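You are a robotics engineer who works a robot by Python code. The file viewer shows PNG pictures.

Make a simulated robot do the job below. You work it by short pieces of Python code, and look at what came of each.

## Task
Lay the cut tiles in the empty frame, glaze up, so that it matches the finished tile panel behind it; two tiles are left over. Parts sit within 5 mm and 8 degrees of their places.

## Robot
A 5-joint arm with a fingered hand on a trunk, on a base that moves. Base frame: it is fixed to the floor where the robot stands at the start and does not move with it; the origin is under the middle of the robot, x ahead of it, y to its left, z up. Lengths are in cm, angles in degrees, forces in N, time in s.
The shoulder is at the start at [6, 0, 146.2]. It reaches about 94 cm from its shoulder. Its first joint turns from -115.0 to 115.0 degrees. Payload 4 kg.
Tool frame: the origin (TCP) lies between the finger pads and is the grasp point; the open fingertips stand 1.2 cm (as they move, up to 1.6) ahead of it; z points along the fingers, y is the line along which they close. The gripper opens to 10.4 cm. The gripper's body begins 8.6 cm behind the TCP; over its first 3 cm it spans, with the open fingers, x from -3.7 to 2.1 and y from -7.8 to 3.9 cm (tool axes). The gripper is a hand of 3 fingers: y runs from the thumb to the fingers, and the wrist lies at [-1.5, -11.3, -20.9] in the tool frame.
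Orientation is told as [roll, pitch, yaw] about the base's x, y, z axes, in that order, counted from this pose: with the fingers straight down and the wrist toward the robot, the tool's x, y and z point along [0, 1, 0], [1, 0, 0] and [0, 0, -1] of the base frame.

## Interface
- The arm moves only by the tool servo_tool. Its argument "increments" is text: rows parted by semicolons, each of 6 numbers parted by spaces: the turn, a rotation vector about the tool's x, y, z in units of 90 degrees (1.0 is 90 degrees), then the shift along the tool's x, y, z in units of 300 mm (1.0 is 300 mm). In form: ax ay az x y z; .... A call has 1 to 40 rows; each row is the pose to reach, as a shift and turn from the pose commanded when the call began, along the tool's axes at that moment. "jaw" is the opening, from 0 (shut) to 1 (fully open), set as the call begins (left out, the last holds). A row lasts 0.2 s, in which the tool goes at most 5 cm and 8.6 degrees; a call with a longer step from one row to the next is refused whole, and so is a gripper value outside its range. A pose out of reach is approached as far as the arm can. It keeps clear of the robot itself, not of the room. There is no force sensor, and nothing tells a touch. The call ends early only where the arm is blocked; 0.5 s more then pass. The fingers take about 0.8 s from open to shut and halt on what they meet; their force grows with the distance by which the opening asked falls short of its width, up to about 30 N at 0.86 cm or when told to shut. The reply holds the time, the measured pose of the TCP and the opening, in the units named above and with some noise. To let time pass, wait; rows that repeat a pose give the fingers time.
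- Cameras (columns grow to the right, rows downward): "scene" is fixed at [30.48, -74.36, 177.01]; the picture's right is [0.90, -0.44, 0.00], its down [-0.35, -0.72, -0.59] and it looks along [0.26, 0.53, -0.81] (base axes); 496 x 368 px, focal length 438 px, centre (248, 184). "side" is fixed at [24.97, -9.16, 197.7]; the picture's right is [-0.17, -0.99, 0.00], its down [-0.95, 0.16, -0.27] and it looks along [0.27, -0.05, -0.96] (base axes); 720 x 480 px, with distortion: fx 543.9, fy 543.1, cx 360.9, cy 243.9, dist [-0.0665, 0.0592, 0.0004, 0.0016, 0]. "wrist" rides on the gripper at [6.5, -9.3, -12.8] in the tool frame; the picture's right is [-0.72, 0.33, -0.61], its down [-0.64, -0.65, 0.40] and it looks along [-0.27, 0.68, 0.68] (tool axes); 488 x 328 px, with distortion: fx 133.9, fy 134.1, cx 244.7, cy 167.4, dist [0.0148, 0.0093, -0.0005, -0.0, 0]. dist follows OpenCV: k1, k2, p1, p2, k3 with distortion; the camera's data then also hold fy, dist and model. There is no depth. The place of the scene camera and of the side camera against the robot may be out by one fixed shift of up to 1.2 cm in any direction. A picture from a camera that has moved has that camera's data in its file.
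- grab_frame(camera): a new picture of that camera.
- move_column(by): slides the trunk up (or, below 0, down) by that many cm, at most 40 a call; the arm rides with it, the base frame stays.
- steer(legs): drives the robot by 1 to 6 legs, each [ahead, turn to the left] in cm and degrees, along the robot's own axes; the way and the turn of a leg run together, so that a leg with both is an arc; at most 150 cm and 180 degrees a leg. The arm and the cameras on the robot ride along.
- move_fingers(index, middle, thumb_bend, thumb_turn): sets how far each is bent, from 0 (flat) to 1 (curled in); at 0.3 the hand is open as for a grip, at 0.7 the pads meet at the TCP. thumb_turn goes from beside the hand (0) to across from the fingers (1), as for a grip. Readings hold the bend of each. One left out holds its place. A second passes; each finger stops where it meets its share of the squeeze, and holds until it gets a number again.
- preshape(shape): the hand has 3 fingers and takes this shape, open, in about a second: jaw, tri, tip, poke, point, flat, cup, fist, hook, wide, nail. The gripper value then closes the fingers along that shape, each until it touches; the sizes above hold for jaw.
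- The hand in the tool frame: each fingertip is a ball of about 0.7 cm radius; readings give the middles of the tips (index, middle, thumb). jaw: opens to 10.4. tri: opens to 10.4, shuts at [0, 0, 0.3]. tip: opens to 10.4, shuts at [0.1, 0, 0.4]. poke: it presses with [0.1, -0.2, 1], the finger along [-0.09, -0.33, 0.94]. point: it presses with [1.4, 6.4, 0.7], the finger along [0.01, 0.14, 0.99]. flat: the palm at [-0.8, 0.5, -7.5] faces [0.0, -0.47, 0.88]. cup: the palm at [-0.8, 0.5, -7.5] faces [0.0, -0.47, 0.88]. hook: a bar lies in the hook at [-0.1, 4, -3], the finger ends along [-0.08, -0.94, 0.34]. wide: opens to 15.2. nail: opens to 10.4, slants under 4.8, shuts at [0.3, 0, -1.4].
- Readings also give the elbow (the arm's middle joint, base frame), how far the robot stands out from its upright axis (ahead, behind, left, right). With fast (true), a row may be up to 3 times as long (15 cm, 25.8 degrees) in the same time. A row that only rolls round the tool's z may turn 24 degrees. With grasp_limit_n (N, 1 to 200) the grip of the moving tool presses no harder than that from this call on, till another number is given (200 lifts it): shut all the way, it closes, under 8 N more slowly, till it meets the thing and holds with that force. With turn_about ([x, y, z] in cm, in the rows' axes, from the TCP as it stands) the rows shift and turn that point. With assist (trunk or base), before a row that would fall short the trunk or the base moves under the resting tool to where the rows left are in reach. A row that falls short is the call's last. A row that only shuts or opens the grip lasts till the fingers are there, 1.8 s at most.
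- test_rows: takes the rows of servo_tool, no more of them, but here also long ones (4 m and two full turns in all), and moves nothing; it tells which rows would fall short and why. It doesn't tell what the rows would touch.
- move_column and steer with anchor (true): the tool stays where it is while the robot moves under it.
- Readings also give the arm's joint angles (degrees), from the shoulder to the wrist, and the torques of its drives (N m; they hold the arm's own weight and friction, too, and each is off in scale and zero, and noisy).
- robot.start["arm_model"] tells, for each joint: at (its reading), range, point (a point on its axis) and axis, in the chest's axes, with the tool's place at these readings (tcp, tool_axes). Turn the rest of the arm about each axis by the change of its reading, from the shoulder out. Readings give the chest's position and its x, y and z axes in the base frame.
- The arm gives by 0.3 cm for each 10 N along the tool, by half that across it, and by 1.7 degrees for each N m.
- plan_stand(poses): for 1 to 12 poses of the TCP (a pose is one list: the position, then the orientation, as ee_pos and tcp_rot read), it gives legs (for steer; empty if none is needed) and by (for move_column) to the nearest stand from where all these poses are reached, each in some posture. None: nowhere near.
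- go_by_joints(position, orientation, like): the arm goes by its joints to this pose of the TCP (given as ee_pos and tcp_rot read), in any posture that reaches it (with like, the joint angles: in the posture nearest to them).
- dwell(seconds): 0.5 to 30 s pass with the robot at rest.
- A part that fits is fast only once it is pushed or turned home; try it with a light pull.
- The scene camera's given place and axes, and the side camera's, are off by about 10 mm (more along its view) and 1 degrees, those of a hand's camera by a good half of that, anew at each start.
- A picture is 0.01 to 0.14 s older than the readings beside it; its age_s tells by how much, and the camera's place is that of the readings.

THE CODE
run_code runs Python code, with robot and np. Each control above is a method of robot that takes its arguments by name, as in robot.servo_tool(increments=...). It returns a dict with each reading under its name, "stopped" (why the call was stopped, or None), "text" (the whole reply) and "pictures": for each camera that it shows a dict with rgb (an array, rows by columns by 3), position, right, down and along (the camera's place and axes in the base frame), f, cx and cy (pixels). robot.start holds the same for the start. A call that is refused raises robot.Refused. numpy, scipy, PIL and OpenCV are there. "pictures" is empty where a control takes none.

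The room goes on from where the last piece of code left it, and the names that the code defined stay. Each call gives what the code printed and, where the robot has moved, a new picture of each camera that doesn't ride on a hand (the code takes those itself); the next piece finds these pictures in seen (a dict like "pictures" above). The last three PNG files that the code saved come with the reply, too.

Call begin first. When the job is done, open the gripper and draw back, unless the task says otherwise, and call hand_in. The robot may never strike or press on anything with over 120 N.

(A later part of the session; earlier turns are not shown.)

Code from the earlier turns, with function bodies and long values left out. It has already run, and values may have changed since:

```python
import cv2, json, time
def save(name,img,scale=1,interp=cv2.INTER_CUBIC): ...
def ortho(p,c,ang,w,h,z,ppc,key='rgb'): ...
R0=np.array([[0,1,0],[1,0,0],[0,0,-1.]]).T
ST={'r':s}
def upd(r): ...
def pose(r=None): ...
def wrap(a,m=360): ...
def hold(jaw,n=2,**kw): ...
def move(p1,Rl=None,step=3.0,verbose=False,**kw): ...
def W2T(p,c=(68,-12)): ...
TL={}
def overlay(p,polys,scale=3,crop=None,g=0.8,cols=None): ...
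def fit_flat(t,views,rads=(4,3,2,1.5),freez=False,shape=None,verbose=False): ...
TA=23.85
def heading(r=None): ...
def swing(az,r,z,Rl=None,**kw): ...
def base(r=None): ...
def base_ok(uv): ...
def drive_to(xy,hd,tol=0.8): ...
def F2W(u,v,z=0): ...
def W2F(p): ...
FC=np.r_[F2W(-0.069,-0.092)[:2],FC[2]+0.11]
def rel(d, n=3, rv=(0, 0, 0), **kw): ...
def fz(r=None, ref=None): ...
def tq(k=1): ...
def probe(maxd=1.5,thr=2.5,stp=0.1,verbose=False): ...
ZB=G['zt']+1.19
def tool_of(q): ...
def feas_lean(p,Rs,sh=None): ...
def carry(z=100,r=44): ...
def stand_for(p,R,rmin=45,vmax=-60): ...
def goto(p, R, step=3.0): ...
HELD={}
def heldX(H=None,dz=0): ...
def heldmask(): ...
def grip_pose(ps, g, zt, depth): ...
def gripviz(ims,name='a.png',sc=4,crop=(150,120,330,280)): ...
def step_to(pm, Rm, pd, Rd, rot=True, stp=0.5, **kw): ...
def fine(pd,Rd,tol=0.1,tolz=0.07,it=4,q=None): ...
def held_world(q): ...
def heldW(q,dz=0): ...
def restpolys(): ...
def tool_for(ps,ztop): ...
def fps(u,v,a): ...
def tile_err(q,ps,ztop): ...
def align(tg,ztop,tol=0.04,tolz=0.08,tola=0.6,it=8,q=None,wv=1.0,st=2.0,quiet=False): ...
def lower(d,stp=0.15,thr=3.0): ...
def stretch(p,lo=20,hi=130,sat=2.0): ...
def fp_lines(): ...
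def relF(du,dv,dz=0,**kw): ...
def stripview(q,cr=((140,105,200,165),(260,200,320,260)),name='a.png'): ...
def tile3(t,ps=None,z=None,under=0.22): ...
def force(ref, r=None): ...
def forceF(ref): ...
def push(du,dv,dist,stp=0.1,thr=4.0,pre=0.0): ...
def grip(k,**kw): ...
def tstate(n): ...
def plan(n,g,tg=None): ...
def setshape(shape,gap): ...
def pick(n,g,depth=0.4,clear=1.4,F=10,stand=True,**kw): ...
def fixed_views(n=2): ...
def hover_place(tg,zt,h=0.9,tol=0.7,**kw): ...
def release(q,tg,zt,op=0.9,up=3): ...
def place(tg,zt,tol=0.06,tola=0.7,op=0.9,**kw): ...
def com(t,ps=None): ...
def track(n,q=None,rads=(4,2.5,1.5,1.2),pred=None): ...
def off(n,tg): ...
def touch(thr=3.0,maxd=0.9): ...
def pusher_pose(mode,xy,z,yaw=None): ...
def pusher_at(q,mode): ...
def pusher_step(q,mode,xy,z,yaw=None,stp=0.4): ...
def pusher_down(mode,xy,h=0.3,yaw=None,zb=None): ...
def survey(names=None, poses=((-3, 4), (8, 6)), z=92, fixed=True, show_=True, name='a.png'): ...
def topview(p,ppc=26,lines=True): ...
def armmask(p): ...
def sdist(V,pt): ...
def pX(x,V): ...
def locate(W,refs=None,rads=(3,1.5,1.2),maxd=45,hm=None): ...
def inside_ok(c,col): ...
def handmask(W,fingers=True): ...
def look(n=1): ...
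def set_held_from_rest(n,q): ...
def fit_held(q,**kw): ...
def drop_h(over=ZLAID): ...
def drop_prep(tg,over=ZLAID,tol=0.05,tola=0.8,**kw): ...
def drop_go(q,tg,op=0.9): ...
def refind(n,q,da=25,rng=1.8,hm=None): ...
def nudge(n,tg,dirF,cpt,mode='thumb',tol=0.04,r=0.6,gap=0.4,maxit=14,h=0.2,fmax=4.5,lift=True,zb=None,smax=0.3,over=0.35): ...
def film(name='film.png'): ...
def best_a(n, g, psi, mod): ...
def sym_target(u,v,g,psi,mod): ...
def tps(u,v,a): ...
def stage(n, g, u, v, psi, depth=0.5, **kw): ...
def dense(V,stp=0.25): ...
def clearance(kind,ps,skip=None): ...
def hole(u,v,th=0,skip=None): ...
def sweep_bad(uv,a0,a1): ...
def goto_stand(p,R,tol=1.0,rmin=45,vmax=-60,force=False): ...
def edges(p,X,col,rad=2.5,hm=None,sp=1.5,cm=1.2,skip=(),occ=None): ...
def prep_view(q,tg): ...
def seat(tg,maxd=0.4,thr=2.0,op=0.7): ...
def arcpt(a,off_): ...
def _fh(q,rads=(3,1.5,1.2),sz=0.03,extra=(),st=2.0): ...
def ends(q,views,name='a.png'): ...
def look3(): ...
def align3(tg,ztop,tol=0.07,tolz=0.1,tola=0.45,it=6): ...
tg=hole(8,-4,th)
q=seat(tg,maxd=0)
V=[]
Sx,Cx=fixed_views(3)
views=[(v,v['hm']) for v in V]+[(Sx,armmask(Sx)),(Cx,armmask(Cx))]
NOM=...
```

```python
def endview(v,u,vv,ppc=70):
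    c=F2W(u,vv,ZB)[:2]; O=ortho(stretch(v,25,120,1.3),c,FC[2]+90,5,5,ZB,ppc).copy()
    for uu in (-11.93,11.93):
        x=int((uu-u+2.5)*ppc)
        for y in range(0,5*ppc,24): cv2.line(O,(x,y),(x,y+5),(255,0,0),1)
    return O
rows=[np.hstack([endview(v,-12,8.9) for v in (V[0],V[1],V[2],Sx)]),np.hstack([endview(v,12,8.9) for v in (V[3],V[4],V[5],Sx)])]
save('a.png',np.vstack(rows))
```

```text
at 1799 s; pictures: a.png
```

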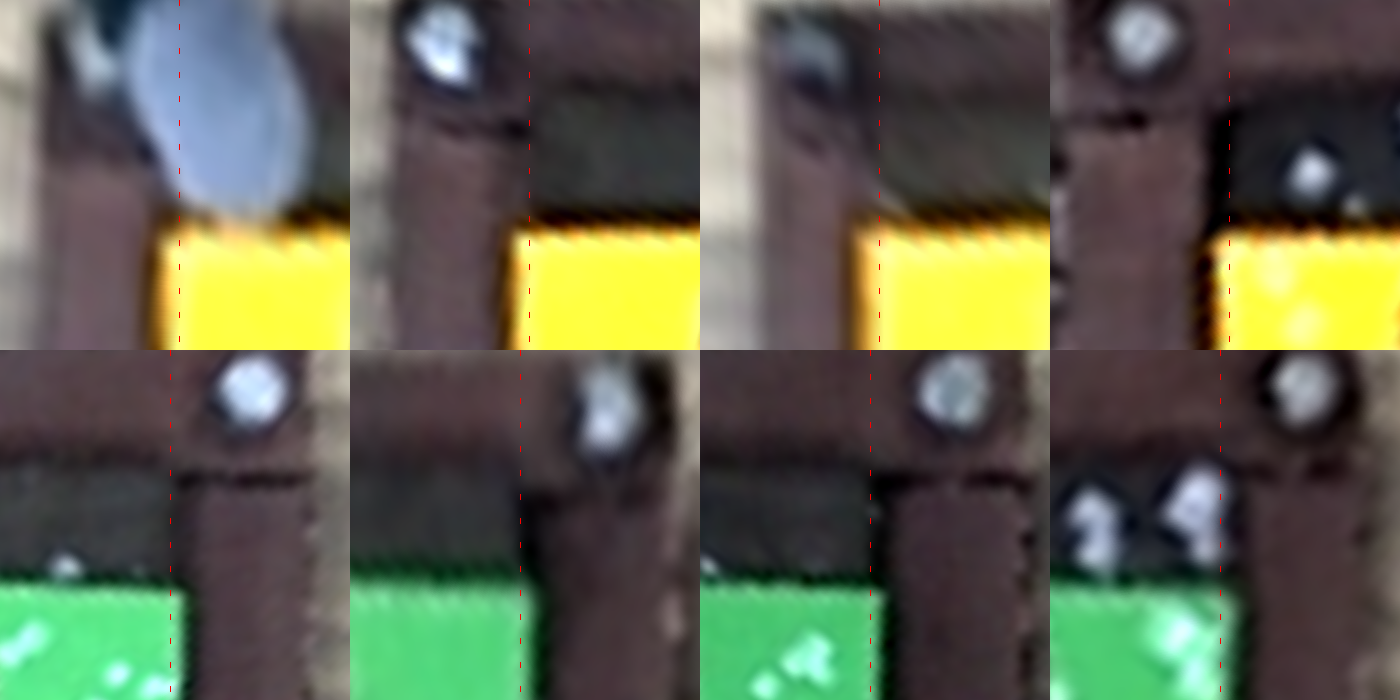

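```python
hold(1.0,n=5)
swing(TA-5,38,108,Rl=R0)
upd(robot.dwell(seconds=2))
Sx,Cx=fixed_views(3); views=[(Sx,armmask(Sx)),(Cx,armmask(Cx))]
for n in ('xo','stG'):
    o=fit_flat(TL[n],views); print(n,(o[0][:3]-TL[n]['ps']).round(2),o[1])
print(W2T(pose()[0]).round(1),pose()[0][2],ST['r']['finger_gap'])
save('a.png',overlay(Sx,[],3.6,(195,0,495,330),0.75))
```

```text
xo [ 0.   -0.02  0.2 ] 48
stG [ 0.01 -0.01 -0.22] 36
[ 37.8 -16.2] 107.33 9.07
at 1814 s; pictures: scene, side, a.png
```

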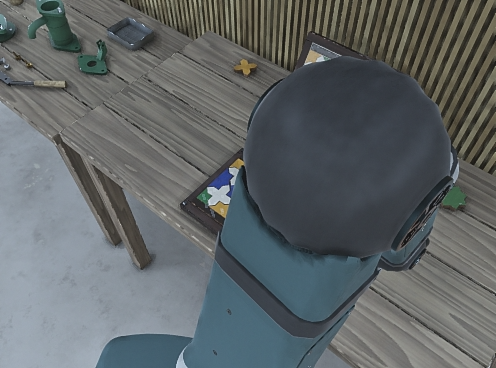

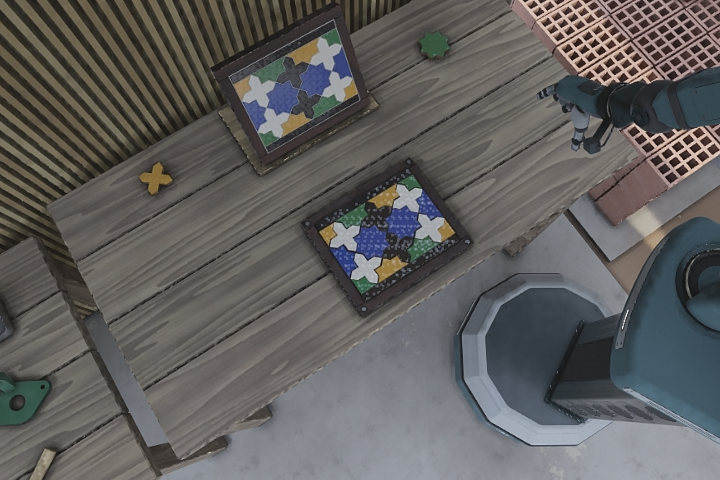

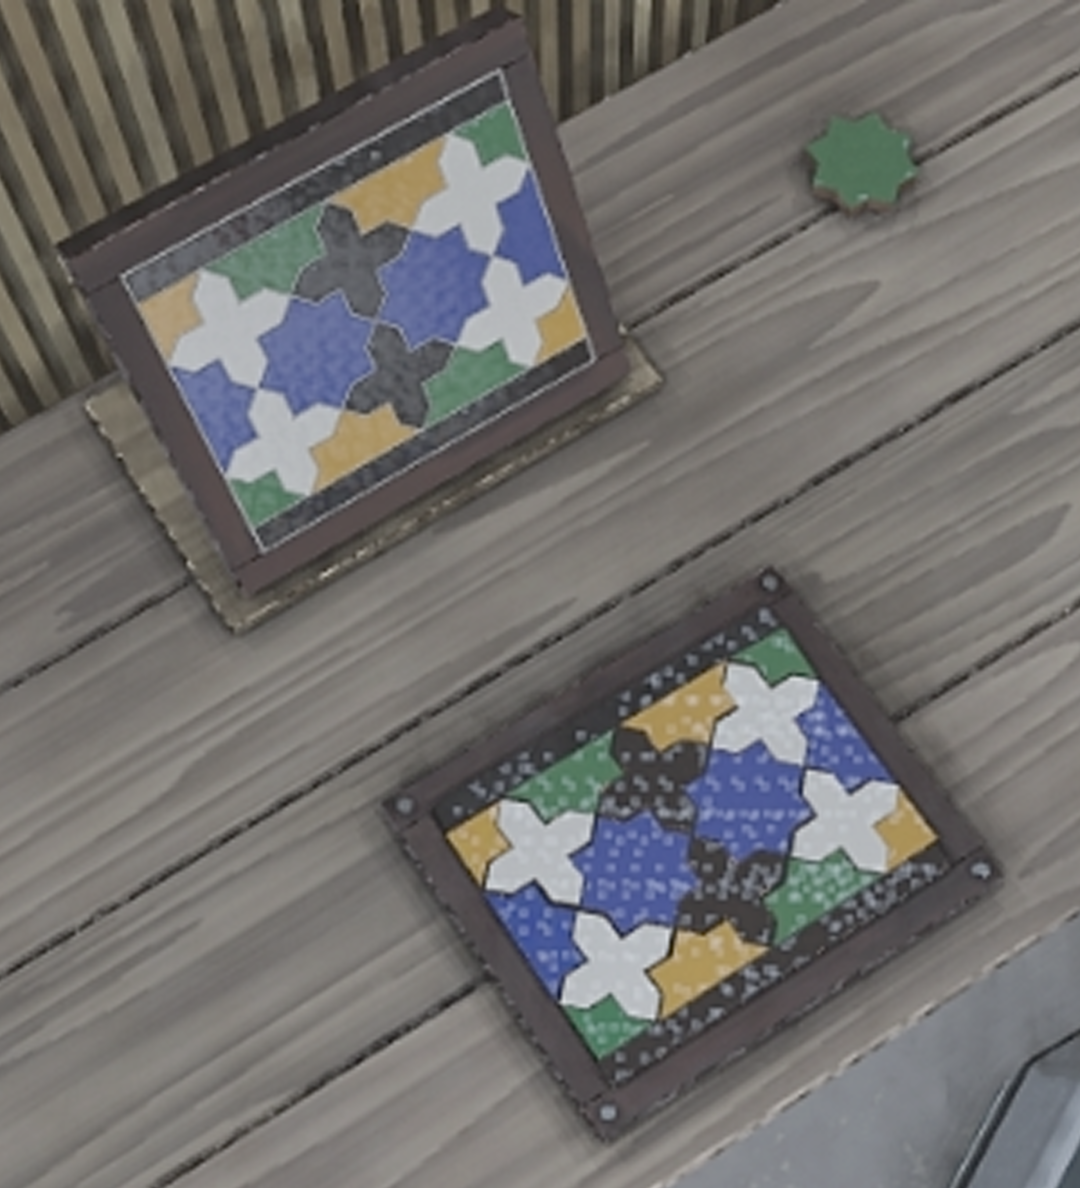

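Request:
hand_in()

```text
Handed in.
```

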